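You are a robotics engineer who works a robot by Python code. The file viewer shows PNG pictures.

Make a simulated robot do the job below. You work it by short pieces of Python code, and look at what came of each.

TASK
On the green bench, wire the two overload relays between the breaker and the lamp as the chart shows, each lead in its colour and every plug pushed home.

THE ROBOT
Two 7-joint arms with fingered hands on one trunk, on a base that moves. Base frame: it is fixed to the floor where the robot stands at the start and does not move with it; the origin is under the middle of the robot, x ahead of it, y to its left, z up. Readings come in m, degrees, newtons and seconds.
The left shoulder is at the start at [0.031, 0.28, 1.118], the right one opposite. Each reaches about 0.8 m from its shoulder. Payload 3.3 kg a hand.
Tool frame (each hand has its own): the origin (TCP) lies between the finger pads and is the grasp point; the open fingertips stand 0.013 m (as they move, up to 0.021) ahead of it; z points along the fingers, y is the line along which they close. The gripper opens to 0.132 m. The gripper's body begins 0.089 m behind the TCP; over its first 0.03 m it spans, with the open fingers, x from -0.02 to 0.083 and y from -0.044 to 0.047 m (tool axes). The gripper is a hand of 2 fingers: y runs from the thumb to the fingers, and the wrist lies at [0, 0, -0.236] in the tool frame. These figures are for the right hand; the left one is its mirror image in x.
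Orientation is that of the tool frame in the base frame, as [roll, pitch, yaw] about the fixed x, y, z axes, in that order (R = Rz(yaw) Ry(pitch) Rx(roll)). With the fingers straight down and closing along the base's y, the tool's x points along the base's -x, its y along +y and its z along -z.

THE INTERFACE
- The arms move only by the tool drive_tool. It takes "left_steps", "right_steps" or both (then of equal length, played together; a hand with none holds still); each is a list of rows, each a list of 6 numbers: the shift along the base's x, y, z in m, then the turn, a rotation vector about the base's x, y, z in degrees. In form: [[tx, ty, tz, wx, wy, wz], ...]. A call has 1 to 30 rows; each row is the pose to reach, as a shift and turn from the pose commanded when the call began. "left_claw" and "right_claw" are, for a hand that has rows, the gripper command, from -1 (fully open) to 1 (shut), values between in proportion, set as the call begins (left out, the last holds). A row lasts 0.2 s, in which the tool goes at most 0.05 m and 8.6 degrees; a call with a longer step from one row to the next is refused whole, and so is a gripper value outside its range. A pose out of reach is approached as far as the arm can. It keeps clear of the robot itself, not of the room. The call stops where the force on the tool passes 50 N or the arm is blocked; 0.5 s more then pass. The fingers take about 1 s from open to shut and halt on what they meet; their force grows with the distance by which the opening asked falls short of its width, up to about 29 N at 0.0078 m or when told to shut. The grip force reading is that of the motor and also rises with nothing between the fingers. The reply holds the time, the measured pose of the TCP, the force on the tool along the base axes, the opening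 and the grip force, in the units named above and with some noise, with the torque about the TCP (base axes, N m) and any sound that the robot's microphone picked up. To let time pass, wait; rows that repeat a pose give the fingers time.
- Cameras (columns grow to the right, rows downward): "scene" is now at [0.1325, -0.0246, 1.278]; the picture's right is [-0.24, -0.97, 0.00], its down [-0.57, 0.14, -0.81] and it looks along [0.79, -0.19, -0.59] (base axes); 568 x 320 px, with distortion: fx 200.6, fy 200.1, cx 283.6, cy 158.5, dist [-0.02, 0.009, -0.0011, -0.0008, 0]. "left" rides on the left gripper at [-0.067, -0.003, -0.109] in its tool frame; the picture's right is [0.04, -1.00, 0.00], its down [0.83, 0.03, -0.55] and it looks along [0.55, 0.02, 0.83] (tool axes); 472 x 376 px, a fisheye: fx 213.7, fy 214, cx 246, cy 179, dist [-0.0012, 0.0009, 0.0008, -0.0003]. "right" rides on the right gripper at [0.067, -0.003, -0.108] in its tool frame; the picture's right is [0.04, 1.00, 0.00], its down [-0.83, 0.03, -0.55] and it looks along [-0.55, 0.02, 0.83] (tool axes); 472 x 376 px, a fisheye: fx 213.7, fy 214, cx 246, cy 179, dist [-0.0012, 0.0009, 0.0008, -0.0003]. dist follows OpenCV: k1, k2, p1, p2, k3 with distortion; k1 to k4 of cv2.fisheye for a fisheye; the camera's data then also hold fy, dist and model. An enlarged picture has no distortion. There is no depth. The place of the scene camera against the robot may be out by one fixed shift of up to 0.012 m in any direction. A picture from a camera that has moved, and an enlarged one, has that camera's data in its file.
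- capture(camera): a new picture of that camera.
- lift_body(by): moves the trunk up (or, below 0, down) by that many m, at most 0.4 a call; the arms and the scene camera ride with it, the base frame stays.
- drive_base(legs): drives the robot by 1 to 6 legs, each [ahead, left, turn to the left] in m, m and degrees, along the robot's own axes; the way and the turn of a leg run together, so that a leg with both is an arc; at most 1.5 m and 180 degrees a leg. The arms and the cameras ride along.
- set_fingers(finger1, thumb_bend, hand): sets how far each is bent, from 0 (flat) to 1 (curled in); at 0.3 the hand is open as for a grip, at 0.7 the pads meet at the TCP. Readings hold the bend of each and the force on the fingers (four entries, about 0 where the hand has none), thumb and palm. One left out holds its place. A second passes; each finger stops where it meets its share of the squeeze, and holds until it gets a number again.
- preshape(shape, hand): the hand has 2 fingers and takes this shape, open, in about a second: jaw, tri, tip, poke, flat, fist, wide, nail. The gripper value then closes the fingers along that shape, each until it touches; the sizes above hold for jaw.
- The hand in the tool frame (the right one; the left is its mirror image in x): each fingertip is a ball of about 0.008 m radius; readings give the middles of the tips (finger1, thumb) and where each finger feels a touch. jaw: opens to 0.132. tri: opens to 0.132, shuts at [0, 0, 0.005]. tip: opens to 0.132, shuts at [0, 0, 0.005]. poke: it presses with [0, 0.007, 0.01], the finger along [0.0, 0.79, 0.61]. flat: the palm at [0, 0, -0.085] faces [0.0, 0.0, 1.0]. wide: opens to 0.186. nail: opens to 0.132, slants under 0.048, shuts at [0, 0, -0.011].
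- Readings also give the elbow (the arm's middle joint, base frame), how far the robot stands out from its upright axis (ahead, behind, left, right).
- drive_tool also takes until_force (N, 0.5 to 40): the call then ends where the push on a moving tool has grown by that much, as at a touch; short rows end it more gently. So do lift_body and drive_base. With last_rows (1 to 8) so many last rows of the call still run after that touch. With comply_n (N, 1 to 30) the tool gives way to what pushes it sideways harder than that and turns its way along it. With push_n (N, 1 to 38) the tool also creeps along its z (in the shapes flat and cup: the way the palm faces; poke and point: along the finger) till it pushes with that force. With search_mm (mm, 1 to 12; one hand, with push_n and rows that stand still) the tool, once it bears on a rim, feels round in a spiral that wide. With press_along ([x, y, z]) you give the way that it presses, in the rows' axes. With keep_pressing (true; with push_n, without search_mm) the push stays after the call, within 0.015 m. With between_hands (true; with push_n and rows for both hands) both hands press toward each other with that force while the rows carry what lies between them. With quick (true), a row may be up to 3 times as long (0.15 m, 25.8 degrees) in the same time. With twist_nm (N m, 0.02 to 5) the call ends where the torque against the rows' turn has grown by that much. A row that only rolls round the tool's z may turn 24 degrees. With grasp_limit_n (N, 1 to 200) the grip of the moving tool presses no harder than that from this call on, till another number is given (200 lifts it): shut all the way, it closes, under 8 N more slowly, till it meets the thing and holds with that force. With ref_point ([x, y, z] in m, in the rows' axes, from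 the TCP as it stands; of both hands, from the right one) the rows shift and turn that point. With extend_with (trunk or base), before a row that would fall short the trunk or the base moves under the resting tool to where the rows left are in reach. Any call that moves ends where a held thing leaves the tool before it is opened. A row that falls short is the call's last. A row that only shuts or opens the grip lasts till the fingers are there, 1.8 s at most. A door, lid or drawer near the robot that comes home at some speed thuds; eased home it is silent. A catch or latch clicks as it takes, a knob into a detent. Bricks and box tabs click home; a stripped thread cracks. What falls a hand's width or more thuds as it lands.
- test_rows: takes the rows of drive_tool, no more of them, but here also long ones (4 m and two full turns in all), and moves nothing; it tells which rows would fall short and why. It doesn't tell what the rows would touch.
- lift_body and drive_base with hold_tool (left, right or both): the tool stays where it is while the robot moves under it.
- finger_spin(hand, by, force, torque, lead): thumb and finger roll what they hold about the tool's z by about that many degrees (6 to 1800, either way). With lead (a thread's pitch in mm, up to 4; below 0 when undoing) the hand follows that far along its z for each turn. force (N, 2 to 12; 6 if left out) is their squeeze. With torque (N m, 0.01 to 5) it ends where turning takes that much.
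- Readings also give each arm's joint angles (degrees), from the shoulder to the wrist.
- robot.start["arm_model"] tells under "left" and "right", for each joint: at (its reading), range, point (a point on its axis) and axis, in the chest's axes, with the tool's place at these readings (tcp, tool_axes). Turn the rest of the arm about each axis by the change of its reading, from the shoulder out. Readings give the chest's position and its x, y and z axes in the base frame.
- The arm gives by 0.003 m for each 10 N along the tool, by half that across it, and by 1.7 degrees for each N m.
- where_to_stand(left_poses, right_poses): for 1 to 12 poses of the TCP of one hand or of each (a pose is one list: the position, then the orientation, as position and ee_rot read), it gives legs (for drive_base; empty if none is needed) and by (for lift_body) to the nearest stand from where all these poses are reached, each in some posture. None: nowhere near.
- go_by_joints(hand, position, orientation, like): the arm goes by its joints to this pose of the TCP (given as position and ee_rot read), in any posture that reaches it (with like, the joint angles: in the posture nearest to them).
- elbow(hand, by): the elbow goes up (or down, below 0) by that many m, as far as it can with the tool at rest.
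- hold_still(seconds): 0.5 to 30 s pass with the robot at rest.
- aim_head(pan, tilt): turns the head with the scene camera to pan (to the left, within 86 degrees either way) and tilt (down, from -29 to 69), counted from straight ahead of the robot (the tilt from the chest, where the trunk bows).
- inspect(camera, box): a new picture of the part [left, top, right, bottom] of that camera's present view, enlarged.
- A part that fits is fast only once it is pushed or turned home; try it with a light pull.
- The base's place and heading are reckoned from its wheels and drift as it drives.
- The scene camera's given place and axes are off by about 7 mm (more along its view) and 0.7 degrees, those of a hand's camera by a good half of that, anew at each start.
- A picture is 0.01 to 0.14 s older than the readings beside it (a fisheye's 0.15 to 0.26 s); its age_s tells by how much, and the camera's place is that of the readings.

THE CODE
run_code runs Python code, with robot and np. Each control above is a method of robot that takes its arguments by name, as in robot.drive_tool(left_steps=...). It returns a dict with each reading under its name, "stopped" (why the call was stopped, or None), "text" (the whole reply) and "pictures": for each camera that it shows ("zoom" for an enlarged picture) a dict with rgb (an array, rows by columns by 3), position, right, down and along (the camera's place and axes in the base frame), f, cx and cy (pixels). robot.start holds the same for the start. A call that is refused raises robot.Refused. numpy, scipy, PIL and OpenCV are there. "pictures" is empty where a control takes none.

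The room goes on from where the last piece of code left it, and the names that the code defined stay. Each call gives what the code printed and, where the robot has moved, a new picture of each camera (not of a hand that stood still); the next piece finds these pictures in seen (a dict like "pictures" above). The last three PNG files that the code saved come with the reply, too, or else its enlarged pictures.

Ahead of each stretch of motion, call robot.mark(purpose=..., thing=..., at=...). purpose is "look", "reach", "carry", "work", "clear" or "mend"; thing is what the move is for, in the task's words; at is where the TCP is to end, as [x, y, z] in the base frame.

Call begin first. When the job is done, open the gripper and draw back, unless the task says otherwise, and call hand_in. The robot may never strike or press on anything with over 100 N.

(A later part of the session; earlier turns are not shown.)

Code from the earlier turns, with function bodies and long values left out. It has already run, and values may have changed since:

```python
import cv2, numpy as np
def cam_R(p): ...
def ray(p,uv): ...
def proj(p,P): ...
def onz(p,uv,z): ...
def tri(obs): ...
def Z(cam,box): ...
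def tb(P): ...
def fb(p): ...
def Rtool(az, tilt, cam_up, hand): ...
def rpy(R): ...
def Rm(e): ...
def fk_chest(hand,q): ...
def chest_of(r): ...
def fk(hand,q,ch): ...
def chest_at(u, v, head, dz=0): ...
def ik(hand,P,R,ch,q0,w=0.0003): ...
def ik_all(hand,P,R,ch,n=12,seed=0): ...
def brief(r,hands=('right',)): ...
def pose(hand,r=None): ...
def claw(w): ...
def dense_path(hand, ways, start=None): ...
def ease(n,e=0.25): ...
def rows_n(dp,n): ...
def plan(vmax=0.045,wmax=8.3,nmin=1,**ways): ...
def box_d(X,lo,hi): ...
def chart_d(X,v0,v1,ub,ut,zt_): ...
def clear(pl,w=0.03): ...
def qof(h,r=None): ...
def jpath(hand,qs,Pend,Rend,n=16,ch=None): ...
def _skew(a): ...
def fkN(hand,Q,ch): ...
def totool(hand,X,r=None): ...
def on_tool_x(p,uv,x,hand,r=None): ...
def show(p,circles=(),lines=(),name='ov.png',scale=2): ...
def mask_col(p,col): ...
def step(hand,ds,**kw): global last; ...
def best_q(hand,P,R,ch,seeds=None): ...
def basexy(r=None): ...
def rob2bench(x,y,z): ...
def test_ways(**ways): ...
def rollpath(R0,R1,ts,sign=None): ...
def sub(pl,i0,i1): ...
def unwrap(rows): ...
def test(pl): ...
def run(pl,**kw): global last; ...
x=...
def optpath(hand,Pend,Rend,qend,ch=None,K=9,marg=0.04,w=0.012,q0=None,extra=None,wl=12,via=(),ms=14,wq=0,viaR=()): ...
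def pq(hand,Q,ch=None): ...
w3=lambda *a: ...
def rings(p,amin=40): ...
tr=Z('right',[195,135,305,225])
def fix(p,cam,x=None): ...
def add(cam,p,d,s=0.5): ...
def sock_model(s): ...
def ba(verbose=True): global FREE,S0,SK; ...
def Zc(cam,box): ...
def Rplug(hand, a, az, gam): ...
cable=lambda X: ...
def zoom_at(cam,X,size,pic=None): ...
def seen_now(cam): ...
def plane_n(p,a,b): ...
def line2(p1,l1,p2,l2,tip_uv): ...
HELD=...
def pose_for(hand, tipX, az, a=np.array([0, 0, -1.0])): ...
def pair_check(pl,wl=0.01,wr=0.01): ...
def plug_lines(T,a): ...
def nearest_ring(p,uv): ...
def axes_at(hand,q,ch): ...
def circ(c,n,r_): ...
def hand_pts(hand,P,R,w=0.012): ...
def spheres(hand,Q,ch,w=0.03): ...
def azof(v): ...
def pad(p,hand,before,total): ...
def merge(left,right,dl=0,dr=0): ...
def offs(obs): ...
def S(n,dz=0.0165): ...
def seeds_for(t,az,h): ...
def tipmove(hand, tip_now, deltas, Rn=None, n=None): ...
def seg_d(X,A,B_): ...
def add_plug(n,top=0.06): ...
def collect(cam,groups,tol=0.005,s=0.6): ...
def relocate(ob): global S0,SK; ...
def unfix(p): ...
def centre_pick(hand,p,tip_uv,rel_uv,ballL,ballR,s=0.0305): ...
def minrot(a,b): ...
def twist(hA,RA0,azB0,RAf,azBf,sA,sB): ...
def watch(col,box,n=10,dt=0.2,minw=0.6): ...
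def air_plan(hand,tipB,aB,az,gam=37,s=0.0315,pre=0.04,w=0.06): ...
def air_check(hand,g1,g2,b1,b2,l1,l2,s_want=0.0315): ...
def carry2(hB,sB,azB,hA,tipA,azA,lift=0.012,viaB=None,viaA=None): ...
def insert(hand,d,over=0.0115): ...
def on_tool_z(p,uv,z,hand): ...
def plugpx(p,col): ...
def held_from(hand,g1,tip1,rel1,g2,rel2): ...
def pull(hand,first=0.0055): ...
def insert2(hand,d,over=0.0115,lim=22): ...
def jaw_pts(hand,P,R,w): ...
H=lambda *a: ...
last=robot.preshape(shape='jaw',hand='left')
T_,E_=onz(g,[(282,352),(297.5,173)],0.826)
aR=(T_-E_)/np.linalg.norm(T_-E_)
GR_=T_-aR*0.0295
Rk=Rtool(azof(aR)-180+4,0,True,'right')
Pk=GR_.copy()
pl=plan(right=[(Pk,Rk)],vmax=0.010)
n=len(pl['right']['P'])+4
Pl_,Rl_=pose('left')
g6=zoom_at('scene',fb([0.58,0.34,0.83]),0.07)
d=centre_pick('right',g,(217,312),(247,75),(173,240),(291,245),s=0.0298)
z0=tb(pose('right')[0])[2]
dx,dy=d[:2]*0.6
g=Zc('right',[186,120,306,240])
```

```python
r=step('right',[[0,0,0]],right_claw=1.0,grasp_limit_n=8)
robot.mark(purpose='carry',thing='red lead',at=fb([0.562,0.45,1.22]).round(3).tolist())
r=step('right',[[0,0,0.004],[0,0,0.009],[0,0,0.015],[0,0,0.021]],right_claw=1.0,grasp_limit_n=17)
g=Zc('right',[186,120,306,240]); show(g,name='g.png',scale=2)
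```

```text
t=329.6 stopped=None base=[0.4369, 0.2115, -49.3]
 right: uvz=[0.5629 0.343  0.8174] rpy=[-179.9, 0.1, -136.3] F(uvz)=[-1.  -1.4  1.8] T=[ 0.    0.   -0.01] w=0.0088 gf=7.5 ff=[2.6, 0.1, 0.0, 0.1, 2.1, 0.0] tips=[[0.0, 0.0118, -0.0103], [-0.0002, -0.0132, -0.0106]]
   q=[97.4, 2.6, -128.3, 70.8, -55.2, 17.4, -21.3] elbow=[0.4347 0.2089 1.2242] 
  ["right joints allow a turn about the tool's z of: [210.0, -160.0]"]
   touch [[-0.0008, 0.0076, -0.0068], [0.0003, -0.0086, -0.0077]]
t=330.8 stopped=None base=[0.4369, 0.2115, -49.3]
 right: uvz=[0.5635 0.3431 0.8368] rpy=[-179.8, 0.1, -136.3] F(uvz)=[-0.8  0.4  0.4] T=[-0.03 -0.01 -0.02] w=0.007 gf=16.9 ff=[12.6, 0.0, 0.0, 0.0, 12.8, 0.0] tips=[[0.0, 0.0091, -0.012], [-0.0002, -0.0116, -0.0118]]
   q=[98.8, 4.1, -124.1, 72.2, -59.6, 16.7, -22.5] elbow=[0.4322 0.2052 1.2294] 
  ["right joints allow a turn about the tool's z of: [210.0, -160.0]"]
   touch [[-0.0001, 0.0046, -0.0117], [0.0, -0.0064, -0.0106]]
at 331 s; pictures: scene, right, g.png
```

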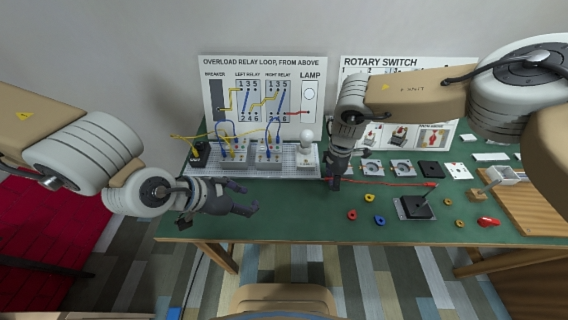

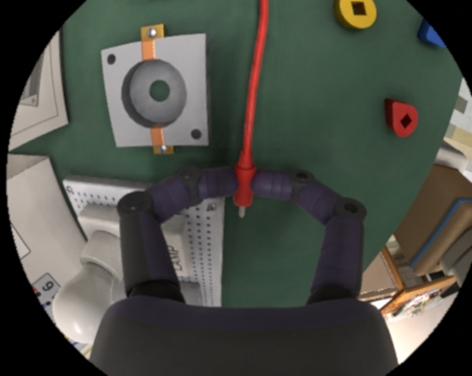

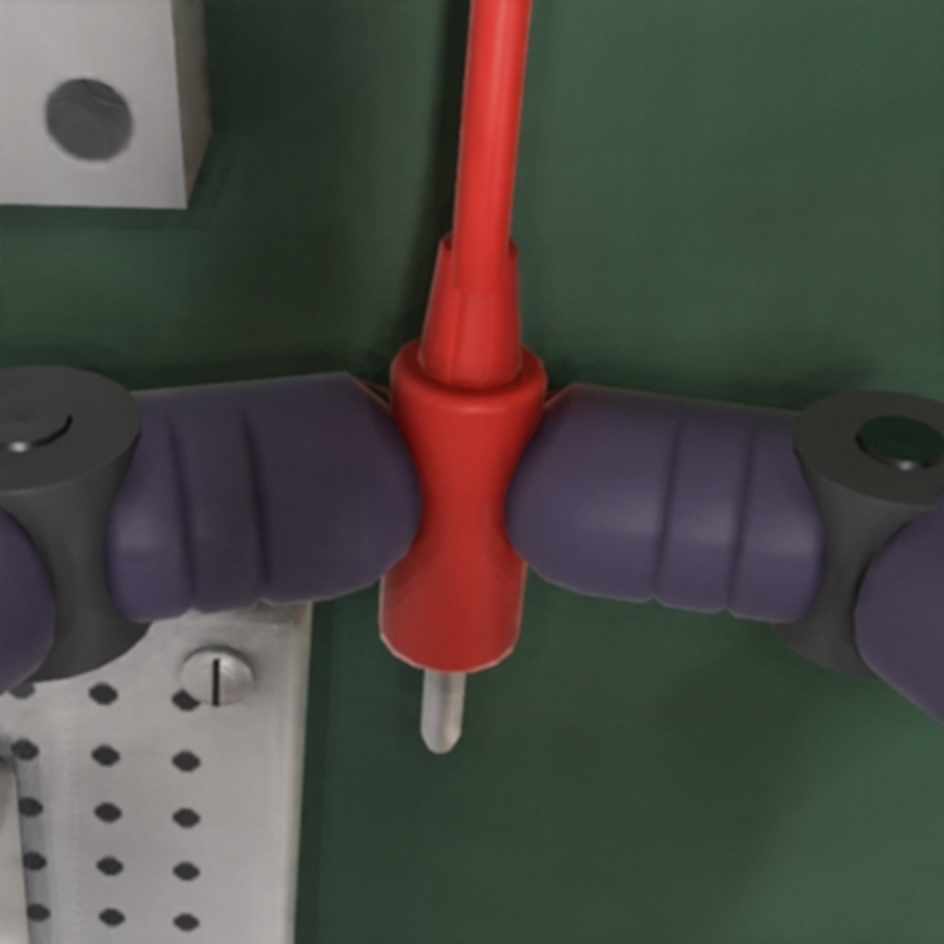

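```python
tt=on_tool_z(g,[(220,375),(240,122)],-0.009,'right'); print(tt,np.linalg.norm(tt[0]-tt[1]))
a_=(tt[0]-tt[1])/np.linalg.norm(tt[0]-tt[1]); HELD['right']=dict(tip=tt[0],a=a_); print(HELD['right'])
print('yellow cam',tb(onz(fix(seen_now('right'),'right'),[(337,13),(357,13)],0.83)))
ch=chest_of(last); P,R=pose('right')
Phang=fb([0.568,0.452,1.225])
Q,c=optpath('right',Phang,None,w3(100,35,-70,118,-50,-15,90),K=8,wq=0.03,via=[(1,P+fb([0,0.008,0.045]),100),(3,fb([0.572,0.41,0.99]),w3(100,100,30)),(5,fb([0.58,0.455,1.09]),w3(100,100,30))],viaR=[(1,R,10)],ms=10); Pq,Rq=pq('right',Q)
wR=jpath('right',Q,Phang,Rq[-1],n=16)
pl=plan(right=wR,vmax=0.024,wmax=7); test(pl); clear(pl,0.008)
Pl_,Rl_=pose('left'); n=len(pl['right']['P'])
pair_check({'left':dict(P=[Pl_]*n,R=[Rl_]*n),'right':pl['right']},0.03,0.008)
# rough track of the trailing plug
x=np.array([0.564,0.045]); tr=[]
for P_,R_ in zip(pl['right']['P'],pl['right']['R']):
    e=tb(P_+R_@w3(0.06,0,0)); h=e[2]-0.826; L=0.25 if h<0.2 else 0.25+min(0.04,(h-0.2)*0.5)
    rr=np.sqrt(max(L*L-h*h,0)); v=e[:2]-x; D=np.linalg.norm(v)
    if D>rr: x=x+v/D*(D-rr)
    tr.append(x.round(3).tolist())
print(tr)
```

```text
[[-0.0294 -0.0012 -0.009 ]
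 [ 0.0201  0.0004 -0.009 ]] 0.04956720264487168
{'tip': array([-0.0294, -0.0012, -0.009 ]), 'a': array([-0.9995, -0.0324,  0.    ])}
yellow cam [[0.5257 0.2391 0.83  ]
 [0.5136 0.2347 0.83  ]]
[ 104.    5. -121.   76.  -62.   18.  -20.] [0.563 0.351 0.882] z [ 0.03  0.01 -1.  ] cam [ 0.07 -1.   -0.01] elb [0.43 0.2  1.26]
[ 109.    8. -115.   82.  -63.   17.  -11.] [0.567 0.379 0.934] z [ 0.08  0.11 -0.99] cam [-0.02 -0.99 -0.11] elb [0.43 0.18 1.29]
[ 112.   13. -107.   87.  -63.   15.    1.] [0.572 0.41  0.988] z [ 0.16  0.24 -0.96] cam [-0.16 -0.95 -0.27] elb [0.42 0.16 1.3 ]
[113.  18. -99.  93. -61.  10.  16.] [0.577 0.436 1.039] z [ 0.24  0.38 -0.89] cam [-0.33 -0.83 -0.45] elb [0.41 0.14 1.31]
[112.  23. -91.  99. -59.   5.  31.] [0.58  0.455 1.089] z [ 0.33  0.51 -0.79] cam [-0.49 -0.63 -0.61] elb [0.41 0.11 1.31]
[111.  29. -84. 105. -57.   0.  48.] [0.578 0.459 1.135] z [ 0.4   0.62 -0.68] cam [-0.63 -0.36 -0.69] elb [0.4  0.08 1.3 ]
[108.  34. -77. 112. -55.  -5.  65.] [0.574 0.457 1.18 ] z [ 0.47  0.69 -0.55] cam [-0.73 -0.05 -0.69] elb [0.39 0.06 1.29]
[105.  39. -70. 118. -53. -11.  82.] [0.568 0.452 1.225] z [ 0.53  0.75 -0.4 ] cam [-0.78  0.24 -0.58] elb [0.38 0.04 1.28]
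Traceback (most recent call last):
  File "code209", line 9, in <module>
    pl=plan(right=wR,vmax=0.024,wmax=7); test(pl); clear(pl,0.008)
                                         ~~~~^^^^
  File "code31", line 12, in test
    r=robot.test_rows(**{h+'_steps':unwrap(p['rows']).round(5).tolist() for h,p in pl.items()}); print(len(list(pl.values())[0]['rows']),'rows:',r['text'].split('\n')[0:2]); return 'every row is in reach' in r['text']
Refused: the rows must be a list of 1 to 30 entries
at 331 s; pictures: none, as the robot has not moved
```

```python
print(len(pl['right']['P']))
pl=plan(right=wR,vmax=0.028,wmax=8.3); n=len(pl['right']['P']); print(n)
if n<=30:
    test(pl); clear(pl,0.008)
    pair_check({'left':dict(P=[Pl_]*n,R=[Rl_]*n),'right':pl['right']},0.03,0.008)
x=np.array([0.564,0.045]); tr=[]
for P_,R_ in zip(pl['right']['P'],pl['right']['R']):
    e=tb(P_+R_@w3(0.06,0,0)); h=e[2]-0.826; L=0.24 if h<0.18 else 0.24+min(0.04,(h-0.18)*0.5)
    rr=np.sqrt(max(L*L-h*h,0)); v=e[:2]-x; D=np.linalg.norm(v)
    if D>rr: x=x+v/D*(D-rr)
    tr.append(x.round(3).tolist())
print(tr)
```

```text
32
28
28 rows: ['every row is in reach', 'right fingertips at the last pose, as now bent (base frame): [[0.7, -0.154, 1.238], [0.694, -0.168, 1.222]]']
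right clear {'bench': (0.017, 0, 0), 'bulb': (0.053, 2, 5), 'lamp': (0.031, 0, 3), 'board': (0.02, 0, 1), 'house1': (0.012, 0, 1), 'cams': (0.018, 0, 0)}
hand gap, relief distance, cord needed: [(0.192, 0.28, 0.368), (0.19, 0.263, 0.348), (0.176, 0.238, 0.318), (0.167, 0.218, 0.289), (0.166, 0.209, 0.27), (0.162, 0.208, 0.257), (0.163, 0.212, 0.248), (0.171, 0.222, 0.247), (0.183, 0.234, 0.25), (0.199, 0.249, 0.258), (0.216, 0.266, 0.27), (0.231, 0.283, 0.284), (0.243, 0.295, 0.296), (0.25, 0.304, 0.304)]
[[0.564, 0.046], [0.564, 0.052], [0.564, 0.061], [0.565, 0.076], [0.565, 0.098], [0.565, 0.122], [0.565, 0.146], [0.565, 0.169], [0.564, 0.191], [0.564, 0.215], [0.563, 0.233], [0.562, 0.248], [0.562, 0.263], [0.561, 0.279], [0.559, 0.295], [0.558, 0.311], [0.556, 0.328], [0.551, 0.363], [0.538, 0.444], [0.535, 0.448], [0.532, 0.452], [0.53, 0.456], [0.527, 0.459], [0.526, 0.462], [0.524, 0.463], [0.523, 0.465], [0.522, 0.466], [0.521, 0.466]]
at 331 s; pictures: scene
```

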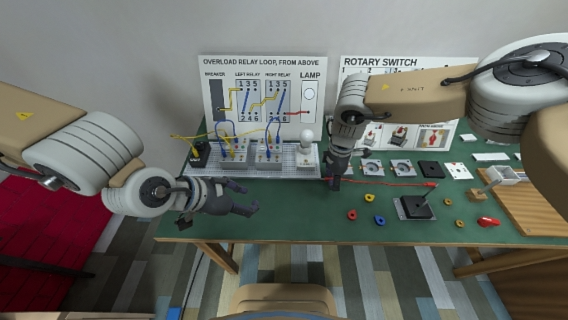

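```python
r=run(pl)
last=robot.hold_still(seconds=15)
Xg=fb([0.52,0.468,0.92])
for i in range(2):
    if i: last=robot.hold_still(seconds=0.5)
    gs=zoom_at('scene',Xg,0.08); gl=zoom_at('left',Xg,0.09)
    print(last['time'],np.round(plugpx(gs,'red')),np.round(plugpx(gl,'red')))
show(gs,name='s.png',scale=2); show(gl,name='g.png',scale=2)
```

```text
t=337.4 stopped=None base=[0.4369, 0.2115, -49.3]
 right: uvz=[0.5696 0.451  1.2262] rpy=[119.6, 35.3, 112.2] F(uvz)=[ 0.5 -0.3 -0.2] T=[ 0.01  0.01 -0.01] w=0.0066 gf=17.1 ff=[12.8, 0.0, 0.1, 0.0, 12.3, 0.0] tips=[[0.0, 0.0091, -0.012], [-0.0002, -0.0116, -0.0118]]
   q=[108.2, 39.4, -72.8, 118.2, -50.8, -9.6, 82.8] elbow=[0.3791 0.0335 1.2863] 
  ["right joints allow a turn about the tool's z of: [90.0, -260.0]"]
   touch right [[0.0, 0.0056, -0.0098], [-0.0004, -0.0065, -0.0108]]
352.4 [353.  99.] [212. 266.]
353.0 [237. 214.] [181. 251.]
at 353 s; pictures: scene, right, s.png, g.png
```

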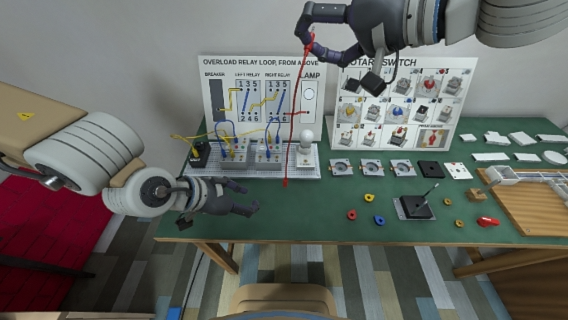

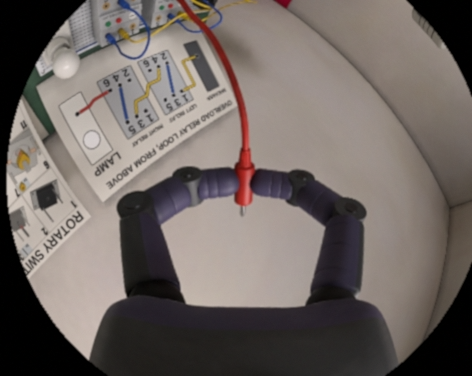

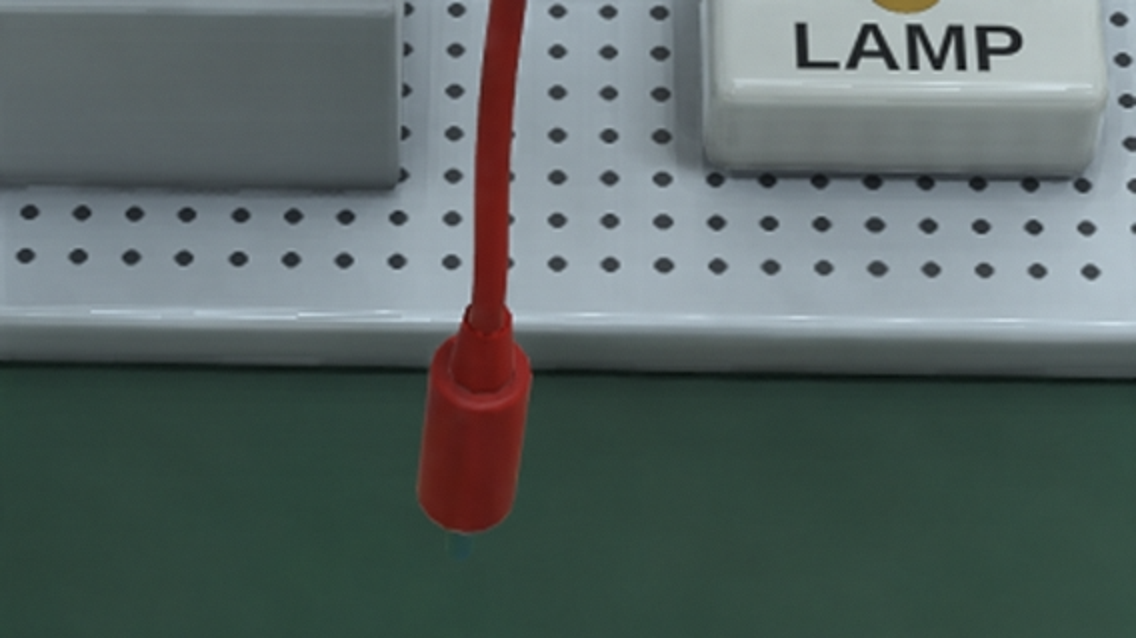

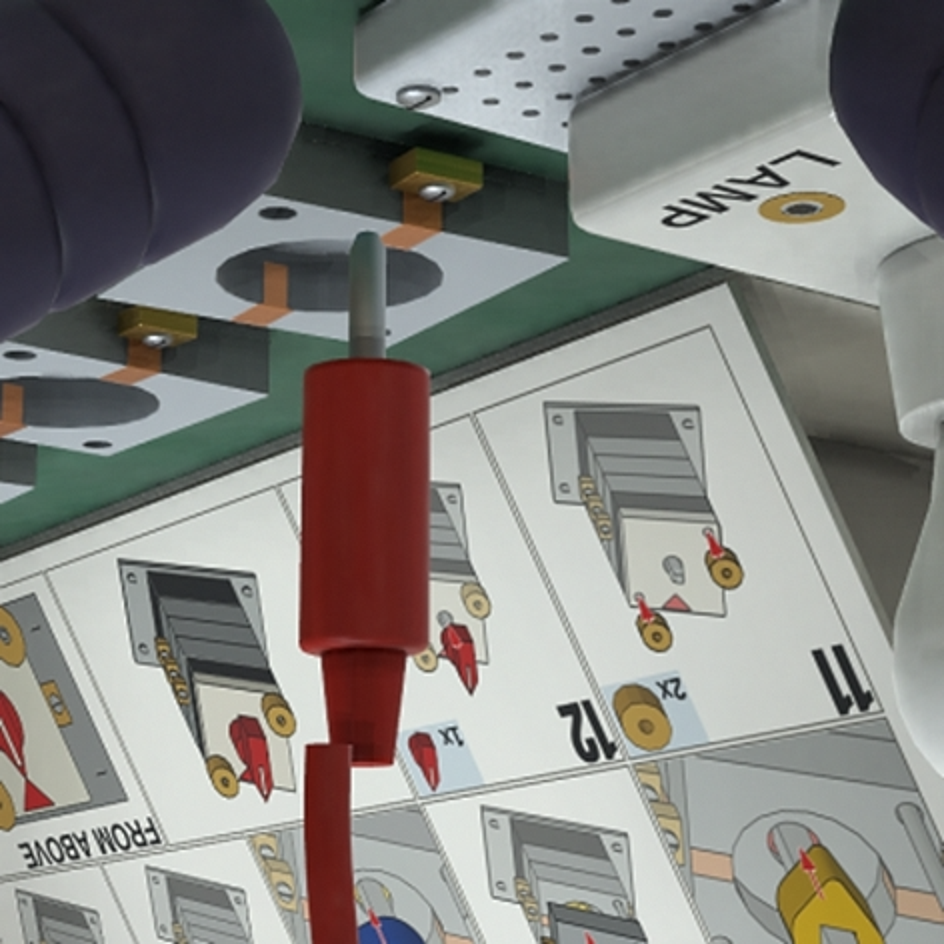

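```python
last=robot.hold_still(seconds=16)
for i in range(3):
    if i: last=robot.hold_still(seconds=0.5)
    gs=zoom_at('scene',Xg,0.08); gl=zoom_at('left',Xg,0.09)
    print(last['time'],np.round(plugpx(gs,'red')),np.round(plugpx(gl,'red')))
show(gs,name='s.png',scale=2); show(gl,name='g.png',scale=2)
```

```text
369.1 [294. 176.] [201. 258.]
369.6 [294. 176.] [200. 258.]
370.1 [294. 176.] [201. 259.]
at 370 s; pictures: scene, s.png, g.png
```

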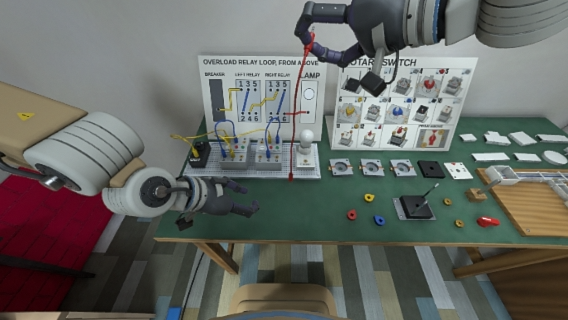

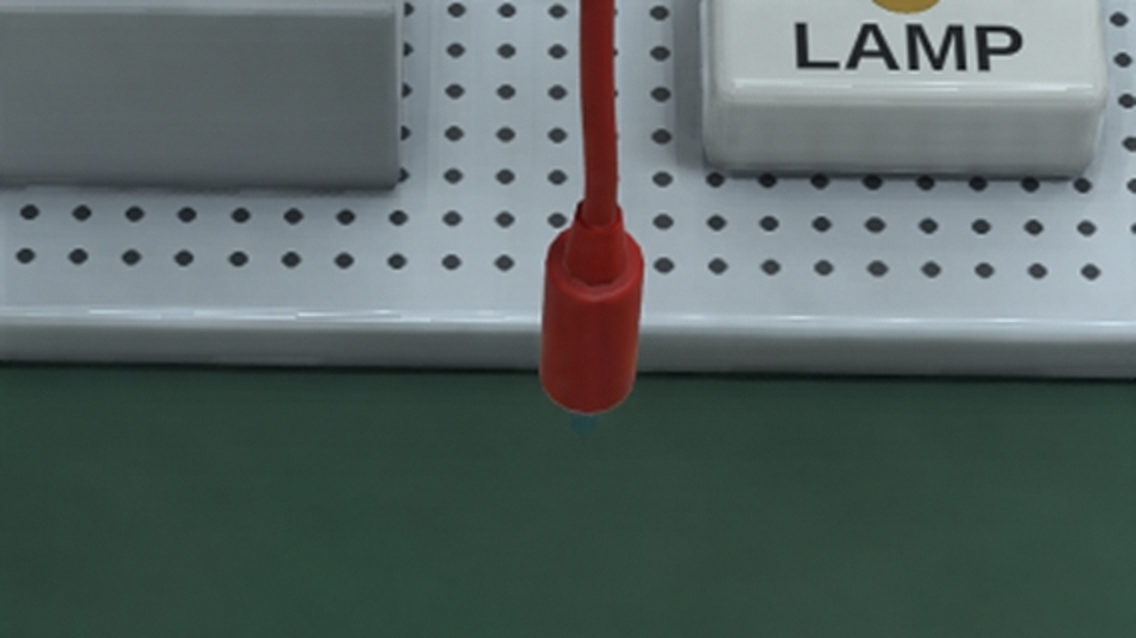

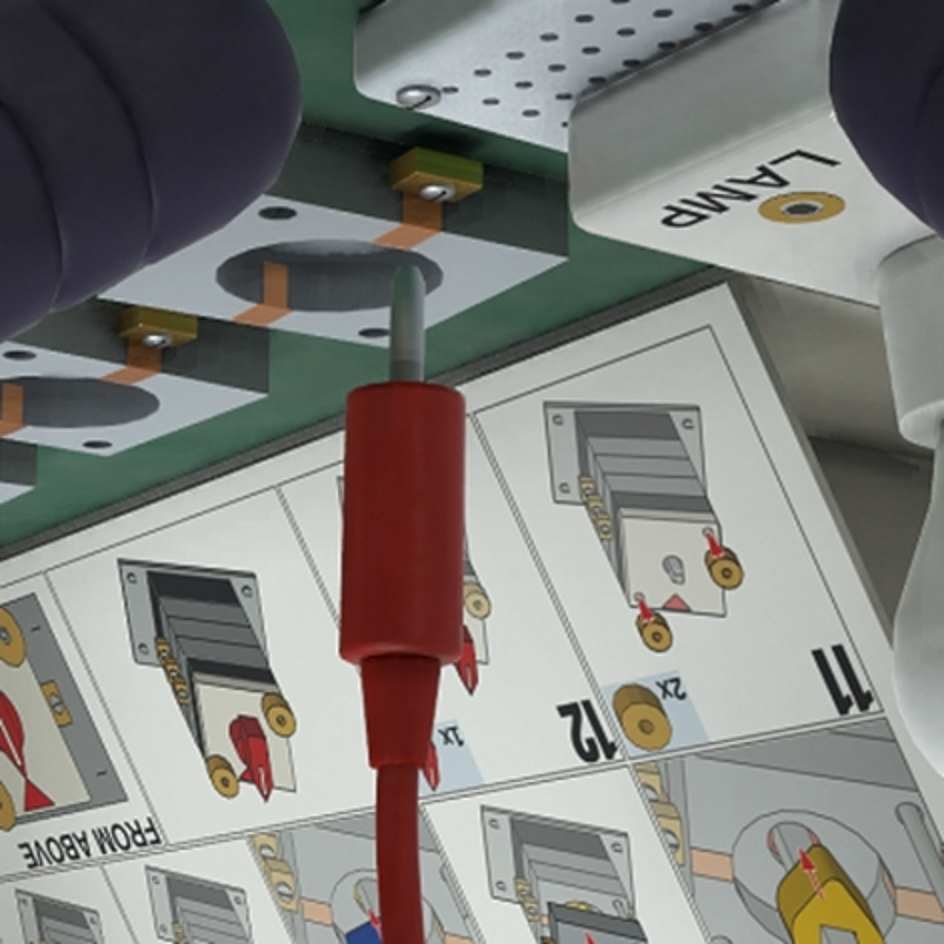

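```python
tipB,r1=tri([(gl,(204.5,132)),(gs,(291,218))]); relB,r2=tri([(gl,(198.5,382)),(gs,(300,105))])
aB=(tipB-relB)/np.linalg.norm(tipB-relB); print(tb(tipB),r1,tb(relB),r2,np.linalg.norm(tipB-relB),tb(aB))
azB=-33
GB=tipB-aB*0.031; RB=Rplug('left',aB,azB,37); PB=GB-RB@np.array([0,0,0.004])
hB=fb([np.cos(np.radians(azB)),np.sin(np.radians(azB)),0])
wB=[(PB-hB*0.035+[0,0,0.002],RB),(PB,RB)]
pl=plan(left=wB,vmax=0.018); pl['left']=pad(pl['left'],'left',0,len(pl['left']['P'])+3); clear(pl,0.028)
robot.mark(purpose='reach',thing='free plug of the red lead',at=PB.round(3).tolist())
if max(r1.max(),r2.max())<0.002 and test(pl):
    run(pl)
    g1=Zc('left',[186,120,306,240]); g2=zoom_at('scene',GB,0.06); show(g1,name='g.png',scale=2); show(g2,name='s.png',scale=2)
```

```text
[0.5137 0.4655 0.9003] [0.0006 0.0006] [0.5133 0.4644 0.9501] [0.0009 0.0009] 0.04982381332073432 [ 0.009   0.0219 -0.9997]
left clear {}
12 rows: ['every row is in reach', 'left fingertips at the last pose, as now bent (base frame): [[0.663, -0.11, 0.93], [0.706, -0.106, 0.932]]']
t=373.2 stopped=None base=[0.4369, 0.2115, -49.3]
 left: uvz=[0.5111 0.4686 0.9345] rpy=[-178.5, -36.8, -85.0] F(uvz)=[-0.1  0.5  0.4] T=[ 0.01 -0.02 -0.01] w=0.0284 gf=0.1 ff=[0.1, 0.0, 0.1, 0.0, 0.0, 0.1] tips=[[0.0, 0.022, 0.0047], [0.0001, -0.0222, 0.0053]]
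   q=[108.1, -0.1, -112.5, 114.0, -55.4, -29.8, 75.4] elbow=[0.4106 0.732  1.2814] 
  ["left joints allow a turn about the tool's z of: [160.0, -100.0]"]
   touch left None
at 373 s; pictures: scene, left, g.png, s.png
```

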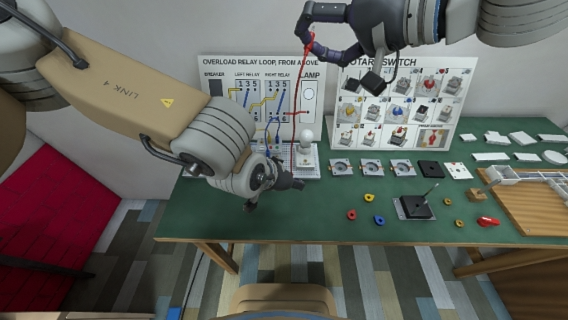

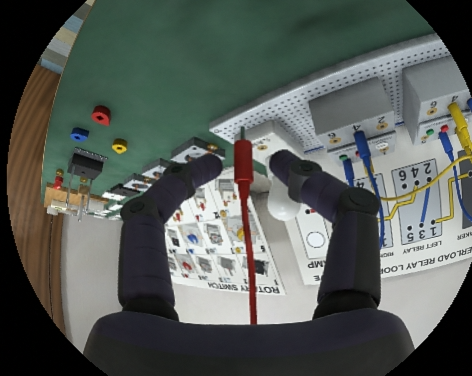

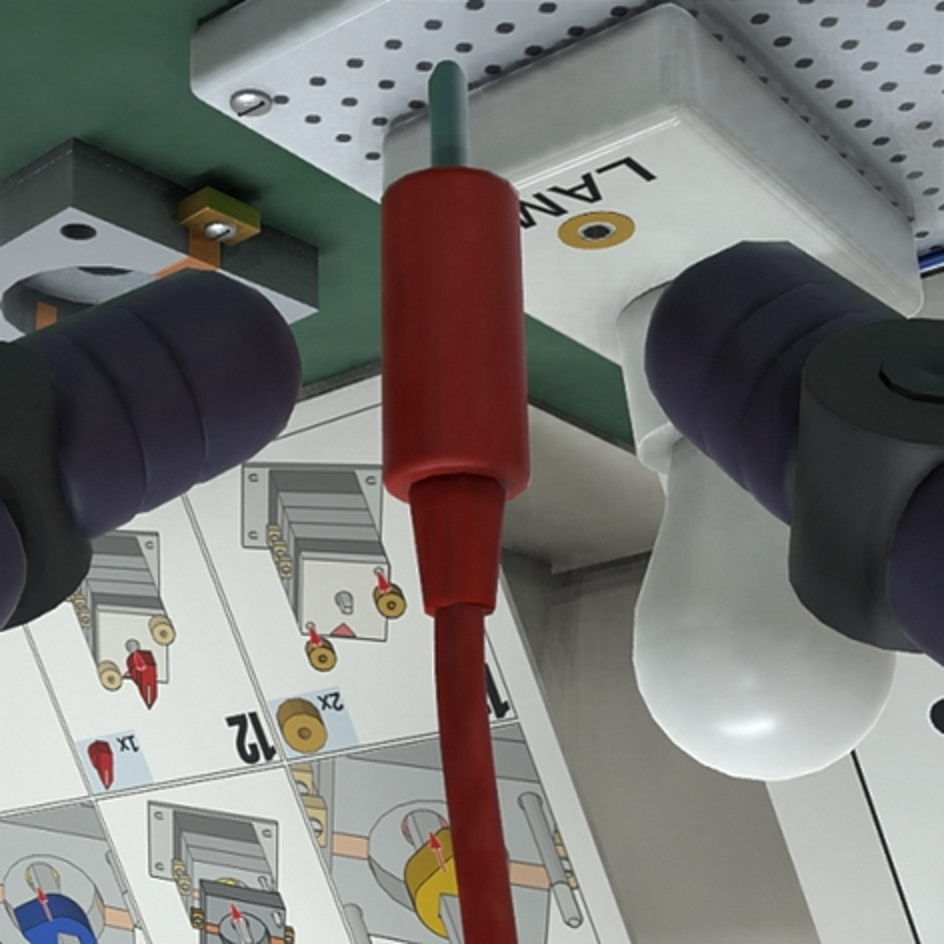

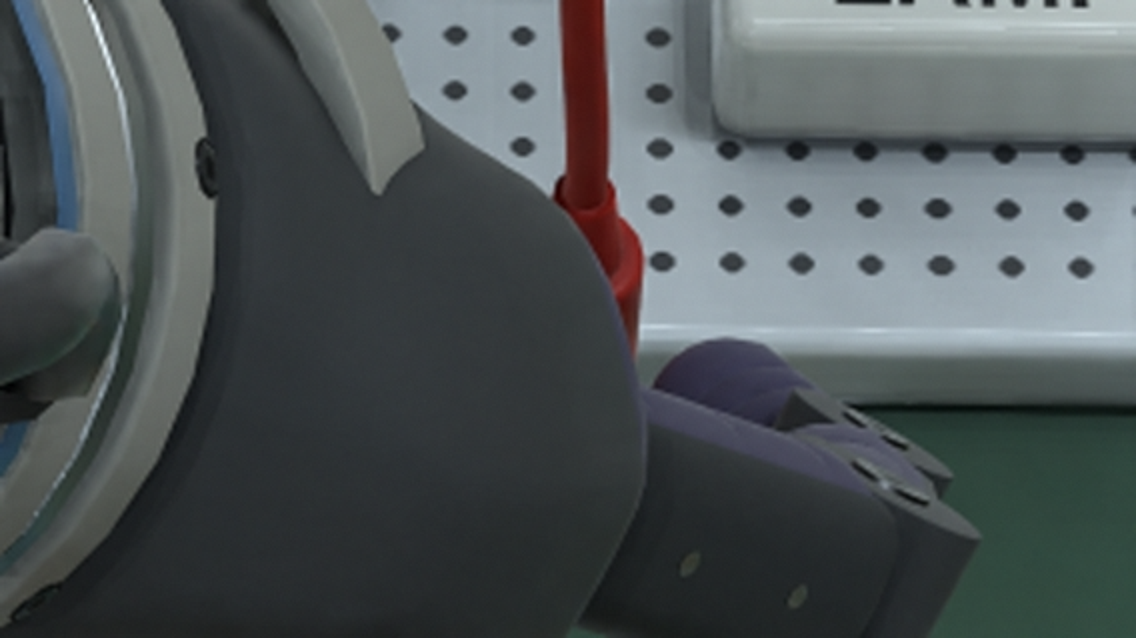

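```python
E,res=tri([(g1,(230,304)),(g2,(292,95))]); bf,r2=tri([(g1,(104.5,180)),(g2,(364.5,207.5))])
print('relief',totool('left',E),res,'ball',totool('left',bf),r2)
print('from before: tip',totool('left',tipB),'rel',totool('left',relB))
P,R=pose('left'); at=aB@R; Et=totool('left',E)
bt=on_tool_x(g1,(369,167.5),0.0002,'left')[0]; bft=on_tool_x(g1,(104.5,180),0.0002,'left')[0]; print(bt,bft)
mid=(bt+bft)/2-w3(0,0,0.001); want=Et+at*(0.0492-0.0315); dd=tb(R@(want-mid)); print('move tool',want-mid,'bench',dd)
```

```text
relief [ 0.0135  0.002  -0.0099] [0.0002 0.0002] ball [-0.      0.0209  0.0057] [0.0012 0.0012]
from before: tip [-0.0174  0.002   0.0297] rel [ 0.0127  0.0021 -0.0101]
[ 0.0002 -0.0218  0.0083] [0.0002 0.0223 0.0074]
move tool [ 0.0026  0.0017 -0.0026] bench [-0.0005 -0.0018  0.0036]
at 373 s; pictures: none, as the robot has not moved
```

```python
dd=tb(R@w3(0.0022,0.0016,-0.0012)); print(dd)
r=step('left',[dd*0.75,dd*0.75,dd*0.75])
print(totool('left',E))
r=step('left',[[0,0,0]],left_claw=1.0,grasp_limit_n=15)
g1=Zc('left',[186,120,306,240]); g2=zoom_at('scene',GB,0.06); show(g1,name='g.png',scale=2); show(g2,name='s.png',scale=2)
```

```text
[-0.     -0.0019  0.0022]
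t=373.9 stopped=None base=[0.4369, 0.2115, -49.3]
 left: uvz=[0.5102 0.4673 0.9357] rpy=[-178.5, -36.8, -85.1] F(uvz)=[ 0.3  0.2 -0.2] T=[ 0.01 -0.02  0.01] w=0.0284 gf=0.1 ff=[0.0, 0.0, 0.0, 0.1, 0.1, 0.0] tips=[[0.0, 0.022, 0.0047], [0.0001, -0.0222, 0.0053]]
   q=[108.2, -0.3, -112.3, 113.8, -55.6, -29.6, 75.6] elbow=[0.4053 0.732  1.2827] 
  ["left joints allow a turn about the tool's z of: [160.0, -100.0]"]
   touch None
[ 0.0128  0.0003 -0.0089]
t=375.6 stopped=None base=[0.4369, 0.2115, -49.3]
 left: uvz=[0.5102 0.4673 0.9356] rpy=[-178.5, -36.8, -85.0] F(uvz)=[0.2 0.2 0.6] T=[ 0.02 -0.02  0.  ] w=0.0091 gf=6.1 ff=[10.7, 0.1, 0.1, 0.1, 10.6, 0.0] tips=[[-0.0006, 0.0129, 0.0052], [0.0003, -0.0099, 0.004]]
   q=[108.2, -0.3, -112.3, 113.8, -55.6, -29.6, 75.6] elbow=[0.4053 0.732  1.2827] 
  ["left joints allow a turn about the tool's z of: [160.0, -100.0]"]
   touch [[-0.0004, 0.0089, 0.0046], [0.0007, -0.004, 0.0044]]
at 376 s; pictures: scene, left, g.png, s.png
```

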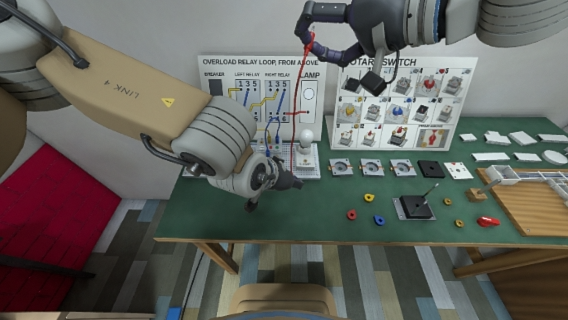

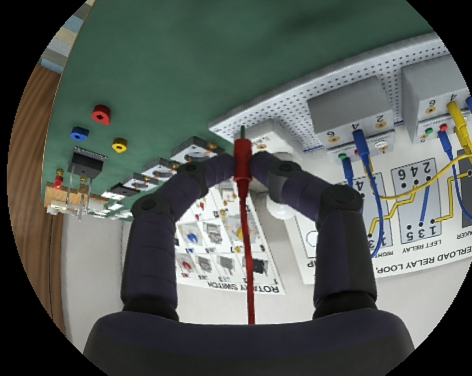

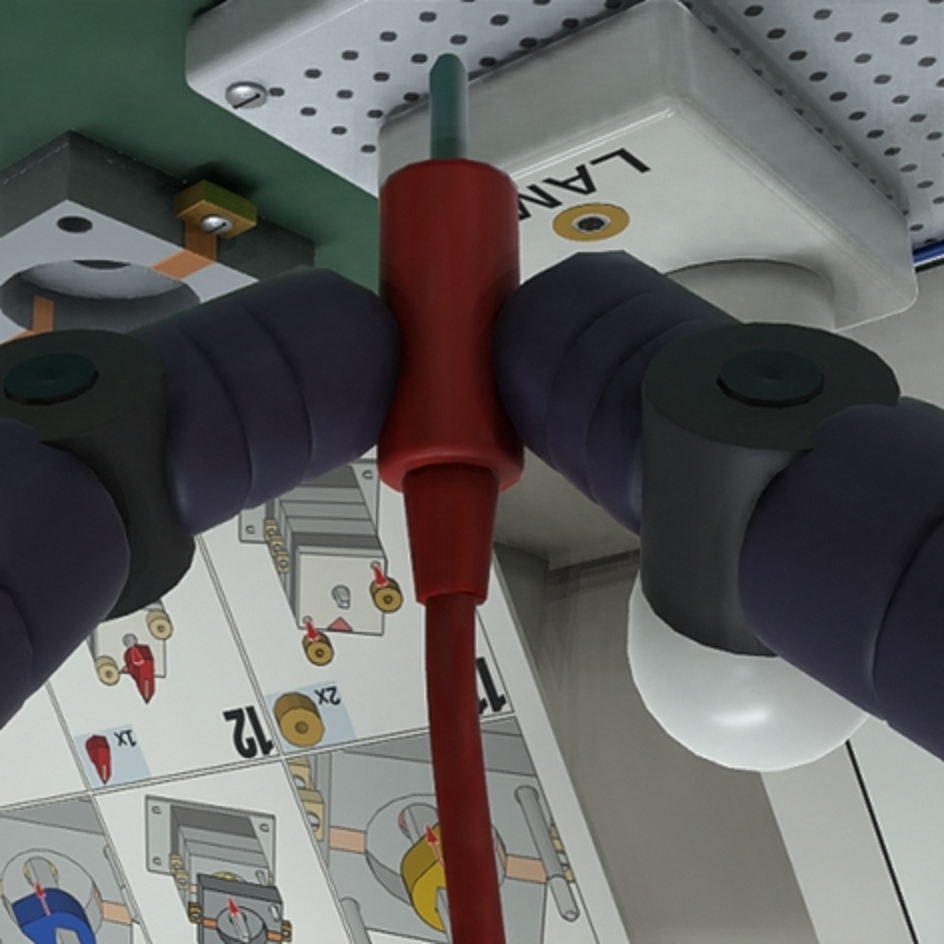

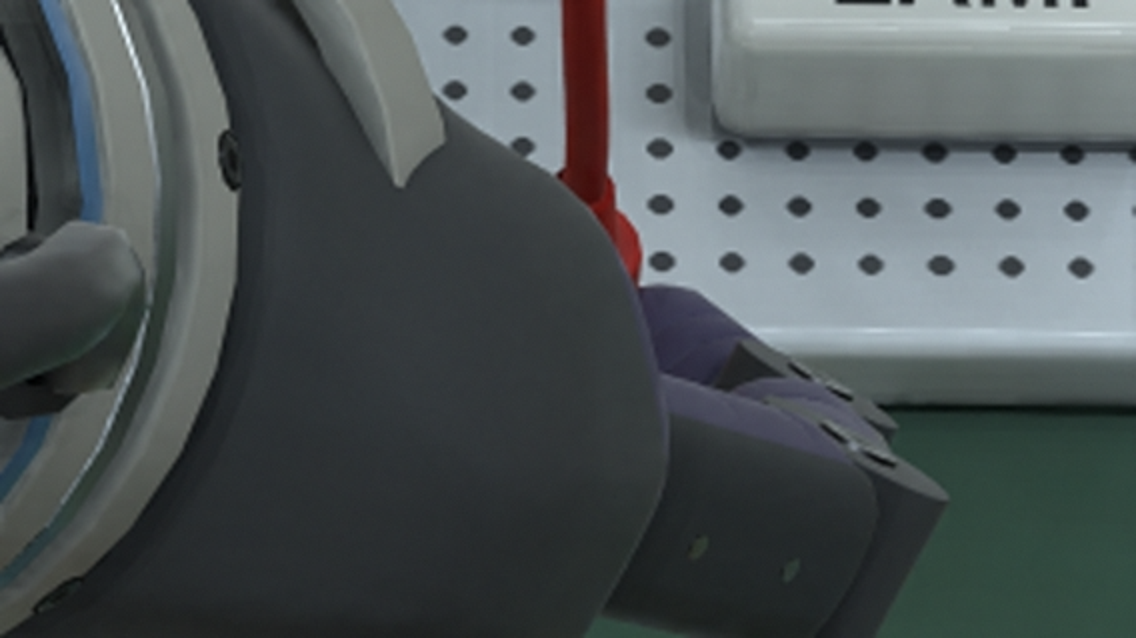

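```python
E2,res=tri([(g1,(225.5,299)),(g2,(293,91))]); print('relief',totool('left',E2),res)
T,a=line2(g1,[(224,27),(225.5,299)],g2,[(286,200),(293,91)],(224,27)); print(totool('left',T),a@pose('left')[1])
Et=totool('left',E2); at=w3(-0.6,0,0.8); c_=w3(0,0,0.0046); t=(c_-Et)@at; off=Et+t*at-c_; print('offset of axis from the tips',off,'s',0.0492-t)
Ey=w3(0.0108,0,-0.0097); t=(c_-Ey)@at; print('yellow was',Ey+t*at-c_)
```

```text
relief [ 0.0135  0.0006 -0.0091] [0.0002 0.0002]
[-0.0159  0.      0.0328] [-0.5649 -0.0152  0.825 ]
offset of axis from the tips [0.0021 0.0006 0.0016] s 0.030138631484801007
yellow was [0. 0. 0.]
at 376 s; pictures: none, as the robot has not moved
```

```python
P,R=pose('left'); dd=tb(R@w3(0.0024,0,0.0014)); print(dd)
robot.mark(purpose='mend',thing='grip on the free plug of the red lead',at=(P+fb(dd)).round(3).tolist())
r=step('left',[[0,0,0],dd*0.5,dd,dd,dd],left_claw=claw(0.018))
g1=Zc('left',[186,120,306,240]); g2=zoom_at('scene',GB,0.06); show(g1,name='g.png',scale=2); show(g2,name='s.png',scale=2)
print(totool('left',E))
```

```text
[ 0.0023 -0.0015  0.0003]
t=377.4 stopped=None base=[0.4369, 0.2115, -49.3]
 left: uvz=[0.514  0.464  0.9369] rpy=[-178.5, -36.8, -85.1] F(uvz)=[-0.3  0.5  0. ] T=[0.02 0.02 0.02] w=0.0166 gf=0.1 ff=[0.0, 0.0, 0.1, 0.0, 0.0, 0.0] tips=[[-0.0001, 0.017, 0.0053], [0.0002, -0.0183, 0.0047]]
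   q=[108.1, -0.5, -112.2, 113.3, -55.4, -29.4, 75.2] elbow=[0.408  0.7307 1.2846] 
  ["left joints allow a turn about the tool's z of: [150.0, -110.0]"]
   touch None
[ 0.0081 -0.0003 -0.0109]
at 377 s; pictures: scene, left, g.png, s.png
```

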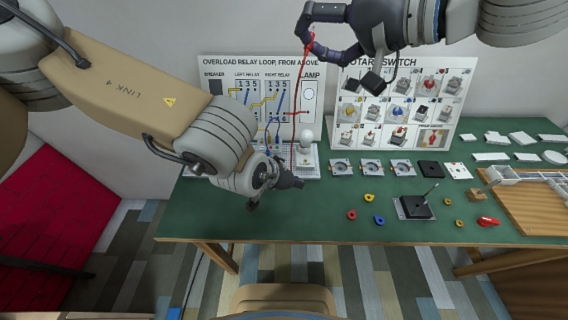

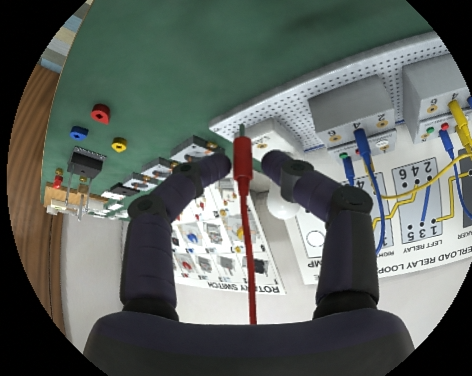

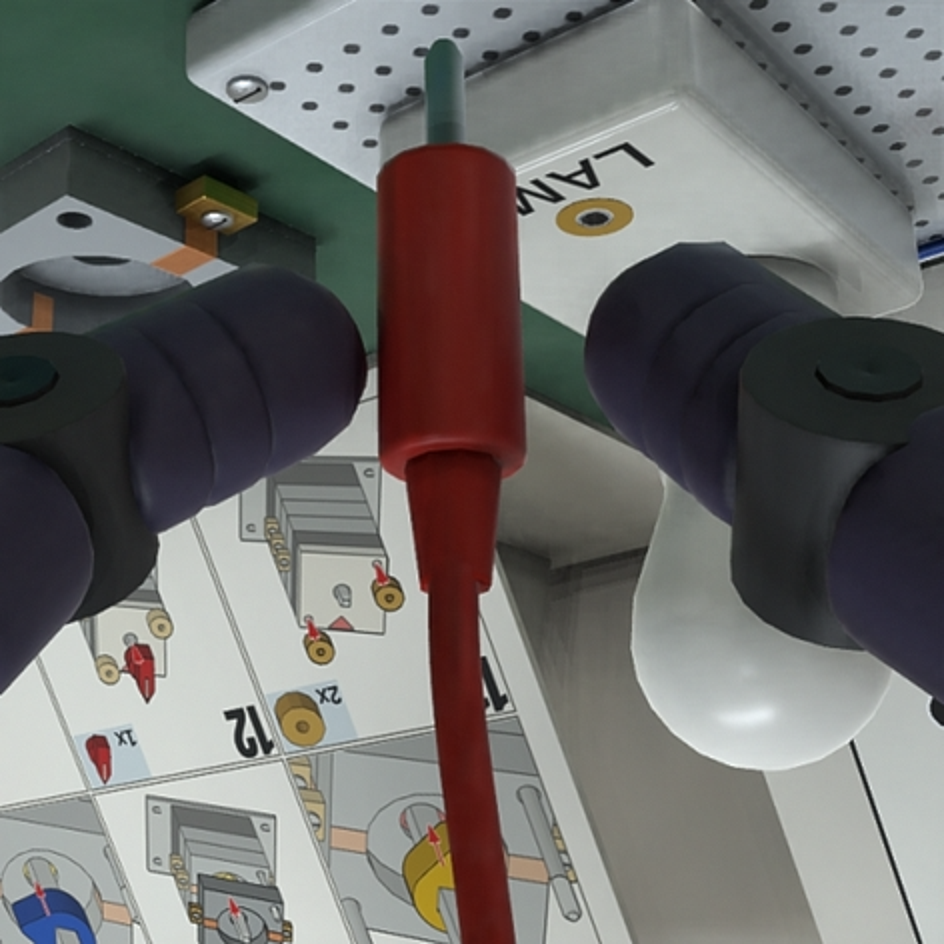

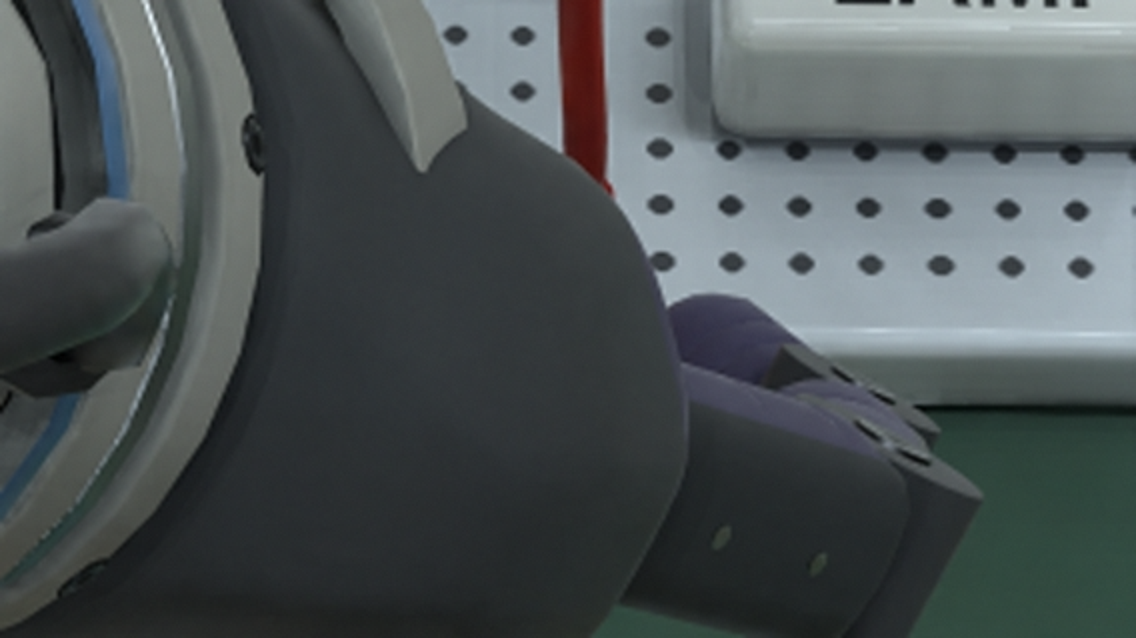

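```python
r=step('left',[[0,0,0]],left_claw=1.0,grasp_limit_n=15)
g1=Zc('left',[186,120,306,240]); show(g1,name='g.png',scale=2)
g7=Zc('right',[186,120,306,240]); show(g7,name='s.png',scale=1); print(last['right_grip_width'],last['right_touch'])
```

```text
t=378.5 stopped=None base=[0.4369, 0.2115, -49.3]
 left: uvz=[0.514  0.4641 0.9369] rpy=[-178.5, -36.8, -85.1] F(uvz)=[ 0.   0.2 -0.2] T=[0.   0.02 0.  ] w=0.0088 gf=15.0 ff=[13.4, 0.0, 0.1, 0.0, 13.6, 0.1] tips=[[-0.0001, 0.0117, 0.0055], [0.0, -0.0105, 0.0034]]
   q=[108.1, -0.5, -112.2, 113.3, -55.4, -29.4, 75.2] elbow=[0.408  0.7307 1.2846] 
  ["left joints allow a turn about the tool's z of: [150.0, -110.0]"]
   touch [[-0.0007, 0.0073, 0.0033], [-0.0011, -0.005, 0.0031]]
0.0066 [[-0.0004, 0.0046, -0.0105], [0.0006, -0.006, -0.0098]]
at 379 s; pictures: scene, left, g.png, s.png
```

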